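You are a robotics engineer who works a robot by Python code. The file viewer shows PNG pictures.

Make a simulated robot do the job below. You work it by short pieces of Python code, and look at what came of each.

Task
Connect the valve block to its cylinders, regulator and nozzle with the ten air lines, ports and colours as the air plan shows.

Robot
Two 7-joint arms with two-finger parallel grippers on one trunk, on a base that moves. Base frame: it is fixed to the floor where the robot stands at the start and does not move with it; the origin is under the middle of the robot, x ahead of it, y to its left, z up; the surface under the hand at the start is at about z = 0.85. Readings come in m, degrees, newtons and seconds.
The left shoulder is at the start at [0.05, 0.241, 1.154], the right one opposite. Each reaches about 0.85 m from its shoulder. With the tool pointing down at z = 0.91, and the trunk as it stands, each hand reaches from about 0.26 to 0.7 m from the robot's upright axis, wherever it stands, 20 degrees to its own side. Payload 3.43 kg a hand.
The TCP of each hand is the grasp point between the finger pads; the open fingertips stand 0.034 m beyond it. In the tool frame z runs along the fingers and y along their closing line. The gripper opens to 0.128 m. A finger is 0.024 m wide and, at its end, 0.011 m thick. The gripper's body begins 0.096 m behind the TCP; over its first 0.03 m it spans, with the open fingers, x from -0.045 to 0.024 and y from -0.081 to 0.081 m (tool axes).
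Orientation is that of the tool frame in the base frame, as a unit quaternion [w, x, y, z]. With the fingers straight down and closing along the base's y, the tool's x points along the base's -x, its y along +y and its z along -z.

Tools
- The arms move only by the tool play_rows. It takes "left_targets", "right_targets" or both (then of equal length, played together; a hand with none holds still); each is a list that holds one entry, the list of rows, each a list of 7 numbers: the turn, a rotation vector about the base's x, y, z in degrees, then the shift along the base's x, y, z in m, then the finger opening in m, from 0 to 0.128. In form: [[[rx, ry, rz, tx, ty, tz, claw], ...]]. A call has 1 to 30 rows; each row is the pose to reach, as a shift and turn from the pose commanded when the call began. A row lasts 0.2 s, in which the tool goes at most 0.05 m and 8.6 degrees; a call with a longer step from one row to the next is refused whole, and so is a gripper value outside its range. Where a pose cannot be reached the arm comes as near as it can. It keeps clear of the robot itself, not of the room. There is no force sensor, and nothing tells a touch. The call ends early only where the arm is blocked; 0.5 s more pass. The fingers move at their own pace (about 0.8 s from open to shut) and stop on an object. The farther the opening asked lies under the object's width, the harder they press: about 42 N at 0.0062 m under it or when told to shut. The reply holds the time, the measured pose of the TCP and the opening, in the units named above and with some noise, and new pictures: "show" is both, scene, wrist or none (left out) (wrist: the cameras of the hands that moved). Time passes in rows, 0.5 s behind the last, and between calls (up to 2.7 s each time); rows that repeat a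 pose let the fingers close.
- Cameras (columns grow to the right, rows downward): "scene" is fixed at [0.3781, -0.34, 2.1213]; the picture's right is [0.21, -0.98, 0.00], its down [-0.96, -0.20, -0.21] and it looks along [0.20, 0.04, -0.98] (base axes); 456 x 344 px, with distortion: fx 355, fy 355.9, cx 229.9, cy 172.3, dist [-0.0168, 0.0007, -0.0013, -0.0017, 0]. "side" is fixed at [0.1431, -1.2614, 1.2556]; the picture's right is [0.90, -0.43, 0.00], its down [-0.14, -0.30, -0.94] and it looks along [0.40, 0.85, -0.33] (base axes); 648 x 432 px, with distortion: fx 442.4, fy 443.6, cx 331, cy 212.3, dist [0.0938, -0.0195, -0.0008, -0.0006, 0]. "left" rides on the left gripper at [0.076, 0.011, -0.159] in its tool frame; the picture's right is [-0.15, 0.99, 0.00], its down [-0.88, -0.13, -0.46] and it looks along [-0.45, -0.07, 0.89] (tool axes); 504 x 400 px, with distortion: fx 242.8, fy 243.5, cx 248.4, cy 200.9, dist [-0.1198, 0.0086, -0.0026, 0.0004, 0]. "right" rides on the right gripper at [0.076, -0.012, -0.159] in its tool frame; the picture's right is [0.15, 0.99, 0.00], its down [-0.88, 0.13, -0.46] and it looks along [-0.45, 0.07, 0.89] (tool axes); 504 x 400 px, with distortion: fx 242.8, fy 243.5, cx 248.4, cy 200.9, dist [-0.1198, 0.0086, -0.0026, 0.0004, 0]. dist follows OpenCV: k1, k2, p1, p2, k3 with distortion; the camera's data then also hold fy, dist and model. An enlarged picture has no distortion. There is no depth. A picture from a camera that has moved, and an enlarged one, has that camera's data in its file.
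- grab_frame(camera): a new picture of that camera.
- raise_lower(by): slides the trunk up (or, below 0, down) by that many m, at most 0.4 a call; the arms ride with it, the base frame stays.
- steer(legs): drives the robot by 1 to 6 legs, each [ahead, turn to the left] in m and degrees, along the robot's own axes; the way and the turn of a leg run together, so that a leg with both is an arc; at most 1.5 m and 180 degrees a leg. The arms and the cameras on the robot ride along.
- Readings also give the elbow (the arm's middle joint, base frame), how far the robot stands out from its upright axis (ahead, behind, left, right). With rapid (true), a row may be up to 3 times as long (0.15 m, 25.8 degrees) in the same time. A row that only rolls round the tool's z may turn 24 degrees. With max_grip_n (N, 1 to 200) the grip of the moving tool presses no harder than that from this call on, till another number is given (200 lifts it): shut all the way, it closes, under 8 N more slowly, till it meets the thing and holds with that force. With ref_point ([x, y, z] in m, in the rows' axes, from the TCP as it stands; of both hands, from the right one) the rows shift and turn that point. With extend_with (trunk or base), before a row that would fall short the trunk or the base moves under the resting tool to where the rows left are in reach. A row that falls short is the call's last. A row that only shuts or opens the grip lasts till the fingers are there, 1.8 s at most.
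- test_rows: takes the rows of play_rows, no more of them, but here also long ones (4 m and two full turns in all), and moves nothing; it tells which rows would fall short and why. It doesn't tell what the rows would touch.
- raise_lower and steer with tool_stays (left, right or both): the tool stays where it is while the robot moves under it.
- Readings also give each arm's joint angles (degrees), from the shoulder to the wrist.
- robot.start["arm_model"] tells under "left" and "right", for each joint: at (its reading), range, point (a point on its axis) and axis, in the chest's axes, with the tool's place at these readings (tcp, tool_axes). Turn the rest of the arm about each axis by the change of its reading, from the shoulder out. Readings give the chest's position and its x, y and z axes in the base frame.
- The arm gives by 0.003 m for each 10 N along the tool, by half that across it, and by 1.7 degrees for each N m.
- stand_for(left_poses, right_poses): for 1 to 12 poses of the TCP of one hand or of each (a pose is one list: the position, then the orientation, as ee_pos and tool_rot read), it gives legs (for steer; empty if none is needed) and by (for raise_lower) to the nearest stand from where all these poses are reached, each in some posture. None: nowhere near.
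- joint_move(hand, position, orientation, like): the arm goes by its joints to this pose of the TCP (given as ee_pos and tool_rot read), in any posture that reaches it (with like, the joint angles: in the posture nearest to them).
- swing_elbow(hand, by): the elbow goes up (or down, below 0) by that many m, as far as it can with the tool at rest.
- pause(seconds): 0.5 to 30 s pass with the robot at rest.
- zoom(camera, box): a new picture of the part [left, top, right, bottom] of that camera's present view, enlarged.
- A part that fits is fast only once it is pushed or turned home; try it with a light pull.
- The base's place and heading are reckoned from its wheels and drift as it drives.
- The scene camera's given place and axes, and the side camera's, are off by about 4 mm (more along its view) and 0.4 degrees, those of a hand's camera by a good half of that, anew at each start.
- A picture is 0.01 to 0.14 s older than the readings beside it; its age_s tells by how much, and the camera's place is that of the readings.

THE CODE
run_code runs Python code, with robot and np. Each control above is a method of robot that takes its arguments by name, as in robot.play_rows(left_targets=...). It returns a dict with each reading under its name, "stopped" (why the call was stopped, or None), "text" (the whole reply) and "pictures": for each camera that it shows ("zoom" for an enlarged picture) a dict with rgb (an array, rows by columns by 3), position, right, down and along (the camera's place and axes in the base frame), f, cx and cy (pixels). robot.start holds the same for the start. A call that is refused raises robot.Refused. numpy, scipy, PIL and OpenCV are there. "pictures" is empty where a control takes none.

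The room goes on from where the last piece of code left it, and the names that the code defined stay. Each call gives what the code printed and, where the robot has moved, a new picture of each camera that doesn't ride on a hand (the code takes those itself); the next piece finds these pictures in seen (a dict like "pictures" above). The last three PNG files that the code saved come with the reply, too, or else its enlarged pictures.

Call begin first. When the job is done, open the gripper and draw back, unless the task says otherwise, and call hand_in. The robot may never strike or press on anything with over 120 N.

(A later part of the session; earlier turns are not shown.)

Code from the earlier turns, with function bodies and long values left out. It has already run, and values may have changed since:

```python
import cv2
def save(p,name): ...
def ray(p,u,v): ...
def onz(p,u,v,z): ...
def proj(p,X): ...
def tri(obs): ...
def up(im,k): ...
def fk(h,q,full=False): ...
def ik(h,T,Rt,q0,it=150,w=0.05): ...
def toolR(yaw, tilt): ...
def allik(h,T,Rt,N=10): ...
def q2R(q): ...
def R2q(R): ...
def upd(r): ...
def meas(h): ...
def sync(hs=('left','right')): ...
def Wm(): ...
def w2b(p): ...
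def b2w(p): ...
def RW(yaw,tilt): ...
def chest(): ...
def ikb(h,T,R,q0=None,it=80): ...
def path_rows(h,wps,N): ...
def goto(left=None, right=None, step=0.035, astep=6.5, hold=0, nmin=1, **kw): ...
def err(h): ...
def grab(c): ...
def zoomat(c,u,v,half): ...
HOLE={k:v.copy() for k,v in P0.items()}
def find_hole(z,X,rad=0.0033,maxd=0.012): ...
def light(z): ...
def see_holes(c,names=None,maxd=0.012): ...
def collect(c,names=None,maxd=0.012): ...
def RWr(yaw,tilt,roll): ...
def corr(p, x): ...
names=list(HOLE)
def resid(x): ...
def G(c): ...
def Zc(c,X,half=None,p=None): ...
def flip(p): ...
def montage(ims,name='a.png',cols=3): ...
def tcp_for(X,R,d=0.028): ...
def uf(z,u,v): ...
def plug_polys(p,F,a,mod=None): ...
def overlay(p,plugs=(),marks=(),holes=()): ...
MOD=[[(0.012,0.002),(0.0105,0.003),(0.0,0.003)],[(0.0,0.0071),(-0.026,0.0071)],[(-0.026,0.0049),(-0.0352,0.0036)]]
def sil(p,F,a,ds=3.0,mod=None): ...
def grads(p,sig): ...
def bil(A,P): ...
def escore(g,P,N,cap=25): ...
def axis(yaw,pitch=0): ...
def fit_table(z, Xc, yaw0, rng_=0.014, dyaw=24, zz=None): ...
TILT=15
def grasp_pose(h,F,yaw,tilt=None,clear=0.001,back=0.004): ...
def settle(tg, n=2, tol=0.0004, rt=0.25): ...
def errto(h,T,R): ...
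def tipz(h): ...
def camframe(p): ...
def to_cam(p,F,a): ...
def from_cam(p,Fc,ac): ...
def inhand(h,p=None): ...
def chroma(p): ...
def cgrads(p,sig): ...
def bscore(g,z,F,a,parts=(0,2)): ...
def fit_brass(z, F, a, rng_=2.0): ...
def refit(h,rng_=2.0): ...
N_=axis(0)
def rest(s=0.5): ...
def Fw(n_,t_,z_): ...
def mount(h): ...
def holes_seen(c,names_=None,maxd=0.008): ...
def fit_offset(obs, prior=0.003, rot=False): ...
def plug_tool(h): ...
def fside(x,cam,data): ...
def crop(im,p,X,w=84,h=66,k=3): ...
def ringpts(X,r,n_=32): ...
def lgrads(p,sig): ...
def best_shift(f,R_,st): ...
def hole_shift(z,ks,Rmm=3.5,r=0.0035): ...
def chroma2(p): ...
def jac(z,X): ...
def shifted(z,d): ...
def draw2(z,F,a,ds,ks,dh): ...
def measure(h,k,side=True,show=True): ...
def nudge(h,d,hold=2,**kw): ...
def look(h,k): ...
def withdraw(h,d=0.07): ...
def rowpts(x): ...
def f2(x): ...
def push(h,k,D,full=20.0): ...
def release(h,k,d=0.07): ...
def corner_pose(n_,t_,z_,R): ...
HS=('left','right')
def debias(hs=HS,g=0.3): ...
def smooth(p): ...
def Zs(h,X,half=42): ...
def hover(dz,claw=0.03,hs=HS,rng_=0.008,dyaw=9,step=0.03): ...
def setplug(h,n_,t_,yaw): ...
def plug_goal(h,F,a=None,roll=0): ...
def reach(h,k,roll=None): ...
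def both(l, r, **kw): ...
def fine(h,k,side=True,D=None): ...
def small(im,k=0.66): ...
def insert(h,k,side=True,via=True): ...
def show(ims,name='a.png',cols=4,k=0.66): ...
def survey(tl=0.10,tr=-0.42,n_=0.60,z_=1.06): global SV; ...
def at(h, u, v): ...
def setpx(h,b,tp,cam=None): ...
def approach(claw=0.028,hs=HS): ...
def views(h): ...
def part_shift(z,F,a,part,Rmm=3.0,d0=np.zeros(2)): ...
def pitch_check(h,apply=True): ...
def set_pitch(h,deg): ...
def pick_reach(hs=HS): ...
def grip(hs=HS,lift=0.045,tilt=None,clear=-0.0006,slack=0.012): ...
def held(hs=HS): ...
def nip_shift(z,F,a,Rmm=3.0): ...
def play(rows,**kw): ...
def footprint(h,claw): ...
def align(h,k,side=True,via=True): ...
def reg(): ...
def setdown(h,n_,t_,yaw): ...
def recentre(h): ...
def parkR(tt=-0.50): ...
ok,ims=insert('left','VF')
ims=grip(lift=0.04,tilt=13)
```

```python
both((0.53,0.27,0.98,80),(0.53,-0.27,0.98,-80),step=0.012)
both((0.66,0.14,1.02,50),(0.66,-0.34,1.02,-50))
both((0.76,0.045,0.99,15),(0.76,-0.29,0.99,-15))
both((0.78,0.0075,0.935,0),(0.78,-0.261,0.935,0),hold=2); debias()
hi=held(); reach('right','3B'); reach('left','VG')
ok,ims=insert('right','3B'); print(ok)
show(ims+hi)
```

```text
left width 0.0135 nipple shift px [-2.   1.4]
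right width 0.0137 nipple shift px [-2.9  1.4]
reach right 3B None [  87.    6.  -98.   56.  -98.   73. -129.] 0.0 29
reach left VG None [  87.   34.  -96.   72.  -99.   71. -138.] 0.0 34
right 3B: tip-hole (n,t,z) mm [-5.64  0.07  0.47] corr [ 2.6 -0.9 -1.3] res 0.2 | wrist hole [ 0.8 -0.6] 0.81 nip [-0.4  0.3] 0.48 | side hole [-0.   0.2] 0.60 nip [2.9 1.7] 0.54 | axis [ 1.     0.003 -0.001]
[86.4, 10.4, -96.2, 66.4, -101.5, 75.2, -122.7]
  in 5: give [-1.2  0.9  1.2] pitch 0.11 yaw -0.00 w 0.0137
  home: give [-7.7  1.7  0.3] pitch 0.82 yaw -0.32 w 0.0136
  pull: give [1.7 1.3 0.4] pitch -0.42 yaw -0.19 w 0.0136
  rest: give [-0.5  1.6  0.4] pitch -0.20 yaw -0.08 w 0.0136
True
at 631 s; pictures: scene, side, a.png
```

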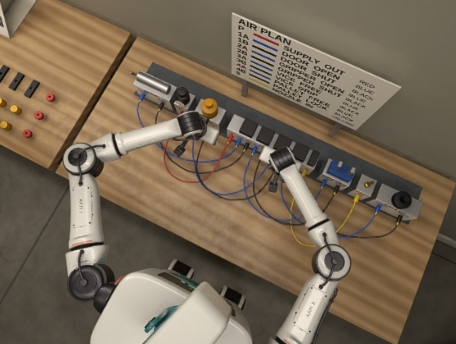

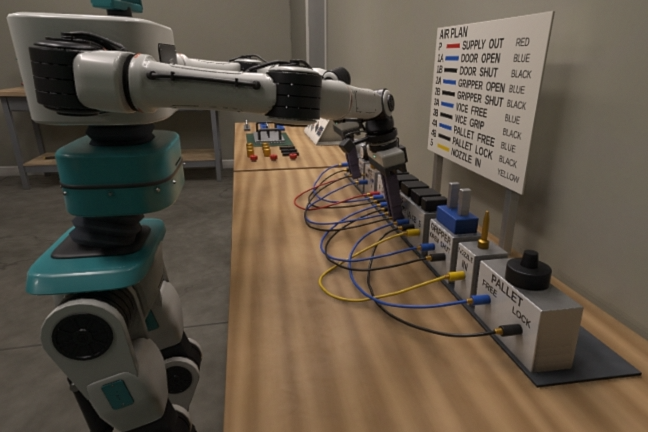

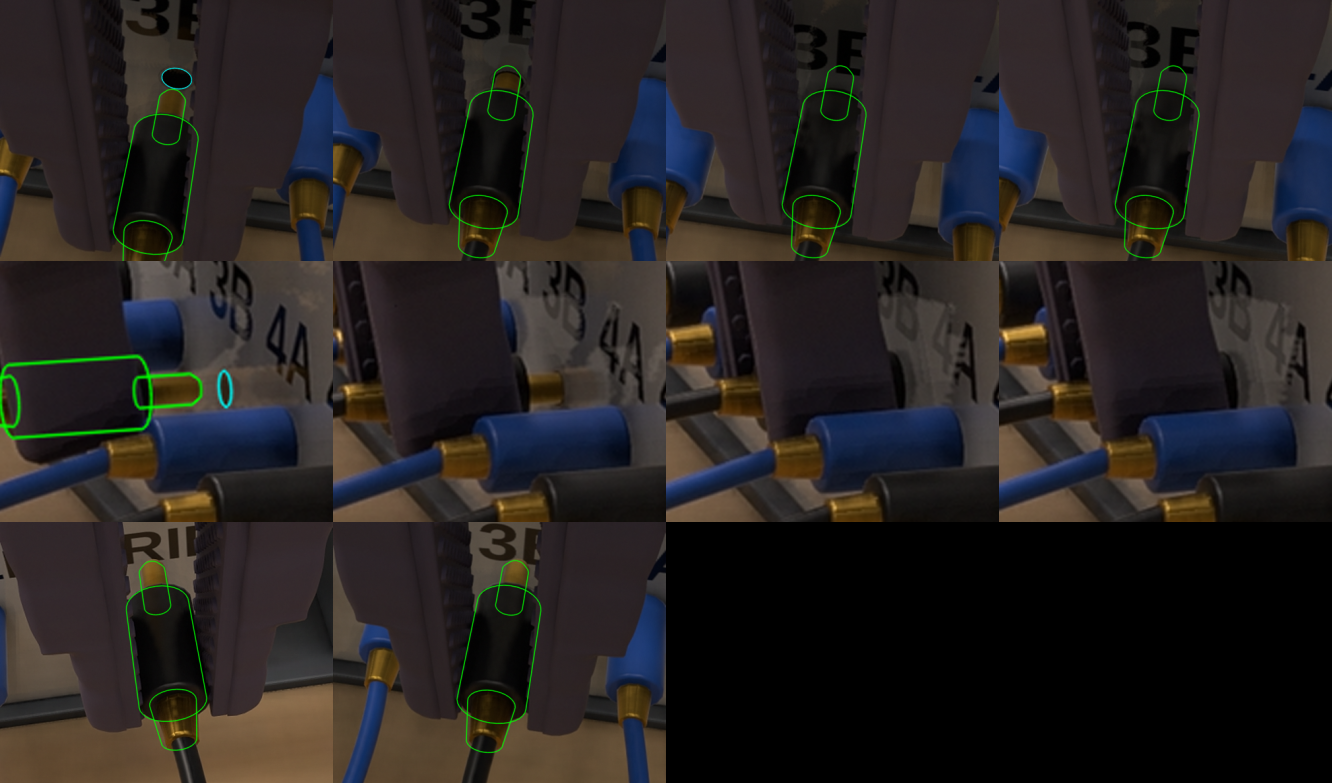

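```python
release('right','3B'); parkR(-0.45)
ok,ims=insert('left','VG'); print(ok)
show(ims)
```

```text
left VG: tip-hole (n,t,z) mm [-7.18  0.62  1.25] corr [-1.4 -1.2  1.5] res 0.6 | wrist hole [0.8 0.1] 0.74 nip [-0.4  0.3] 0.50 | side hole [-0.1  0.1] 0.59 nip [-1.3 -0.9] 0.55 | axis [ 1.     0.004 -0.004]
left VG: tip-hole (n,t,z) mm [-6.89 -0.26  0.39] corr [-1.3 -0.5  0.1] res 0.2 | wrist hole [0.2 1.1] 0.73 nip [-0.4  0.3] 0.50 | side hole [-0.1  0.4] 0.58 nip [-1.3  0.5] 0.54 | axis [ 1.     0.003 -0.003]
[82.2, 37.9, -89.3, 80.9, -104.6, 75.9, -134.3]
  in 5: give [-2.4  1.8  0.5] pitch -0.22 yaw -0.11 w 0.0134
  home: give [-6.6  0.8  2. ] pitch 0.85 yaw -0.07 w 0.0134
  pull: give [ 2.3  0.  -0.2] pitch -0.56 yaw 0.01 w 0.0134
  rest: give [-0.7 -0.  -0. ] pitch -0.34 yaw -0.11 w 0.0134
True
at 647 s; pictures: scene, side, a.png
```

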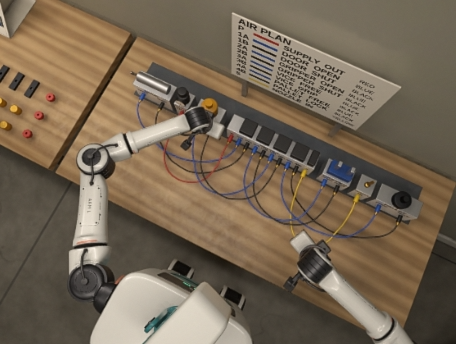

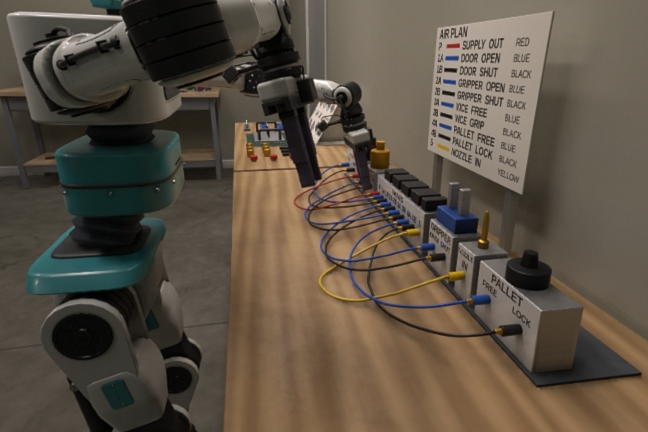

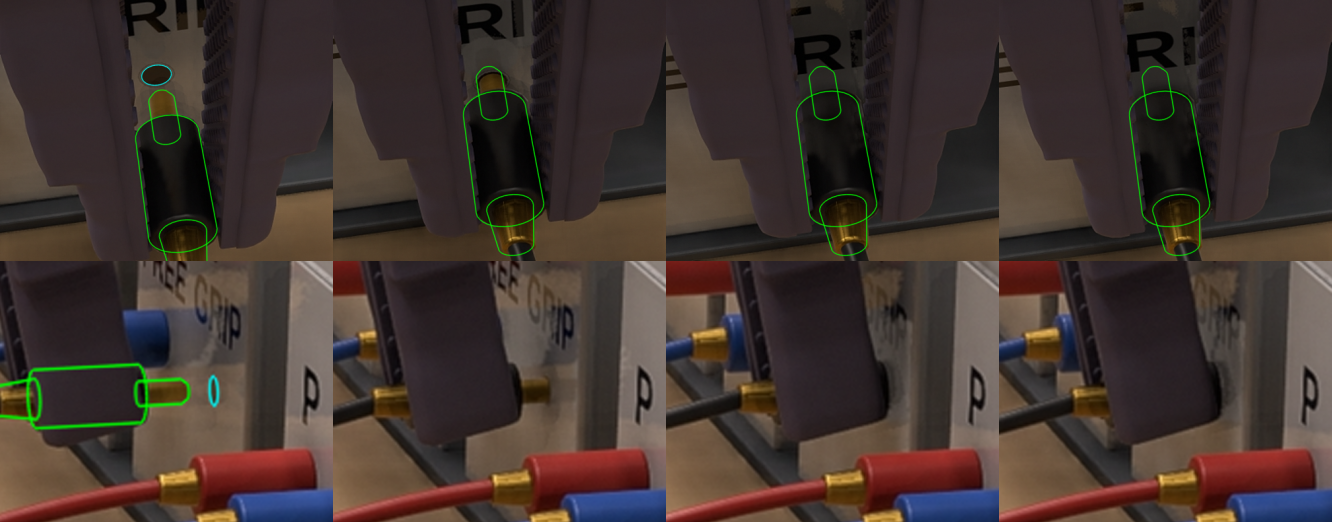

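```python
release('left','VG')
goto(left=(Fw(0.58,0.10,1.10),RW(15,TILT),0.128),right=(Fw(0.53,-0.40,1.12),RW(-15,TILT),0.128),hold=3); rest(2.0)
ims=[]
for k in names:
    X=HOLE[k]; zs=Zc('side',X-0.012*N_); C=X-0.016*N_
    sc=zs['f']/((X-zs['position'])@zs['along'])/1000
    g=grads(zs,1.2); P,N,I=sil(zs,X,N_,ds=1.5,mod=MOD[1:])
    d,s_=best_shift(lambda x:escore(g,P+x,N).mean(),4*sc,1.0)
    J=jac(zs,X)[:,[0,2]]; off=np.linalg.solve(J,d); print(k,'offset from seated (n,z) mm',off.round(1),round(s_,2))
    im=zs['rgb'].copy()
    for poly in plug_polys(zs,X,N_,MOD[1:]): cv2.polylines(im,[np.round(poly*16).astype(np.int32)],True,(0,255,0),1,cv2.LINE_AA,4)
    u,v=proj(zs,C)[0]; kk=5.0/sc; M=np.array([[kk,0,150-kk*u],[0,kk,80-kk*v]]); c=cv2.warpAffine(im,M,(300,160),flags=cv2.INTER_CUBIC)
    cv2.putText(c,k,(4,16),0,0.55,(255,255,255),1); ims.append(c)
montage(ims,cols=5)
save(Zc('side',Fw(0.72,-0.35,0.89),half=150),'b.png')
save(up(Zc('scene',Fw(0.72,-0.21,0.87),half=165)['rgb'],2),'c.png')
```

```text
DO offset from seated (n,z) mm [ 0.4 -0.6] 0.67
DS offset from seated (n,z) mm [ 0.4 -0.2] 0.63
SUP offset from seated (n,z) mm [ 0.4 -0.2] 0.62
VF offset from seated (n,z) mm [0.4 0.2] 0.65
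VG offset from seated (n,z) mm [ 0.4 -0.5] 0.57
P offset from seated (n,z) mm [0.4 0.3] 0.55
1A offset from seated (n,z) mm [0.4 0.2] 0.6
1B offset from seated (n,z) mm [0.4 0. ] 0.54
2A offset from seated (n,z) mm [0.5 0.1] 0.58
2B offset from seated (n,z) mm [0.5 0.1] 0.52
3A offset from seated (n,z) mm [ 0.5 -0.1] 0.56
3B offset from seated (n,z) mm [0.5 0. ] 0.5
4A offset from seated (n,z) mm [ 0.7 -0.1] 0.54
4B offset from seated (n,z) mm [0.5 0.2] 0.49
5 offset from seated (n,z) mm [0.4 0.1] 0.63
GO offset from seated (n,z) mm [0.7 0.2] 0.59
GS offset from seated (n,z) mm [ 0.5 -0. ] 0.56
NOZ offset from seated (n,z) mm [0.5 0. ] 0.61
PF offset from seated (n,z) mm [0.6 0.2] 0.57
PL offset from seated (n,z) mm [0.6 0.3] 0.51
at 654 s; pictures: scene, side, a.png, b.png, c.png
```

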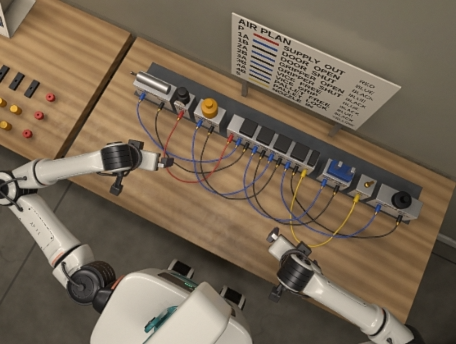

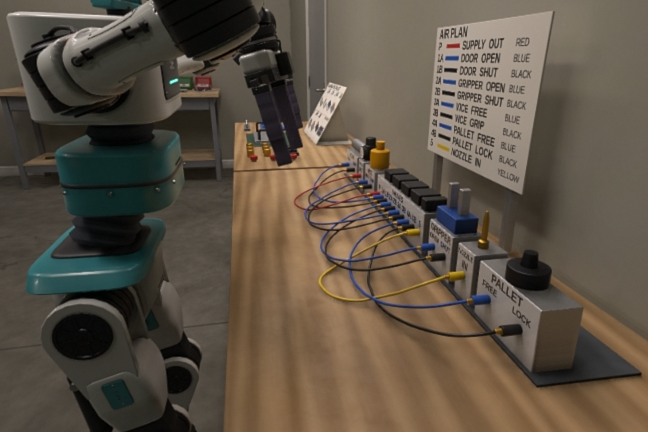

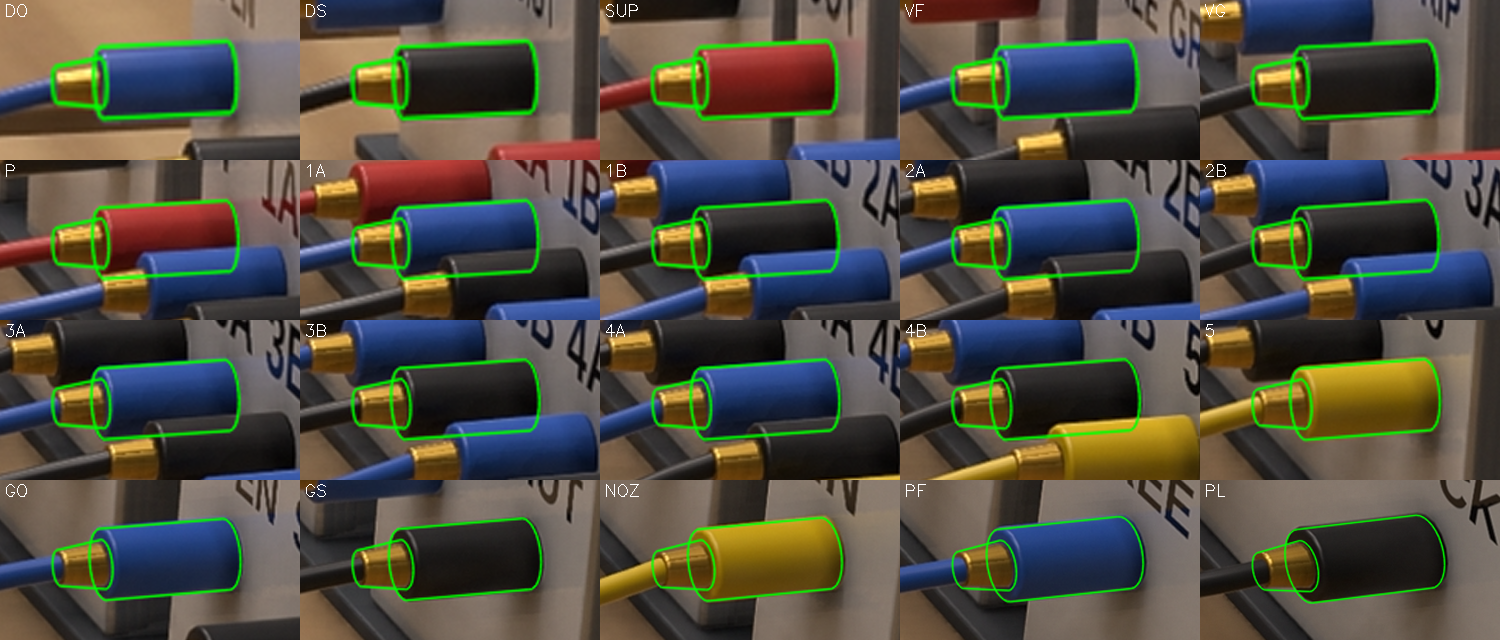

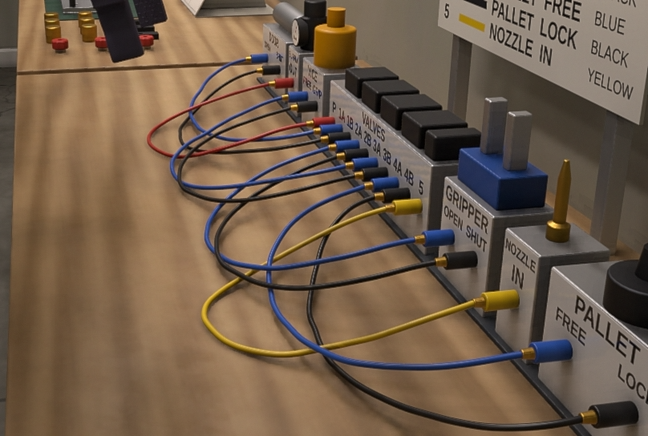

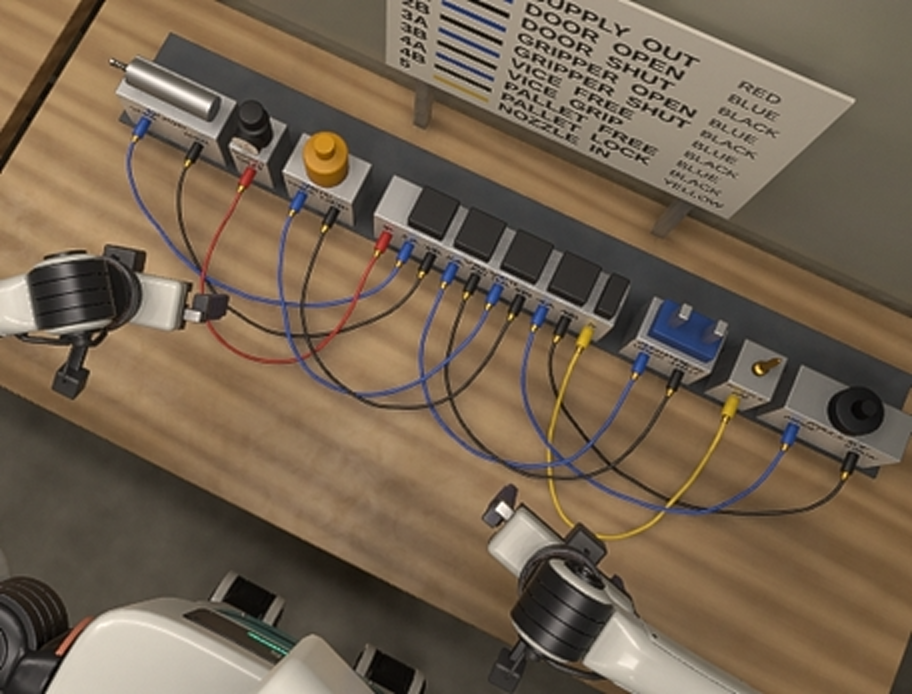

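Request:
hand_in()

```text
Handed in.
```

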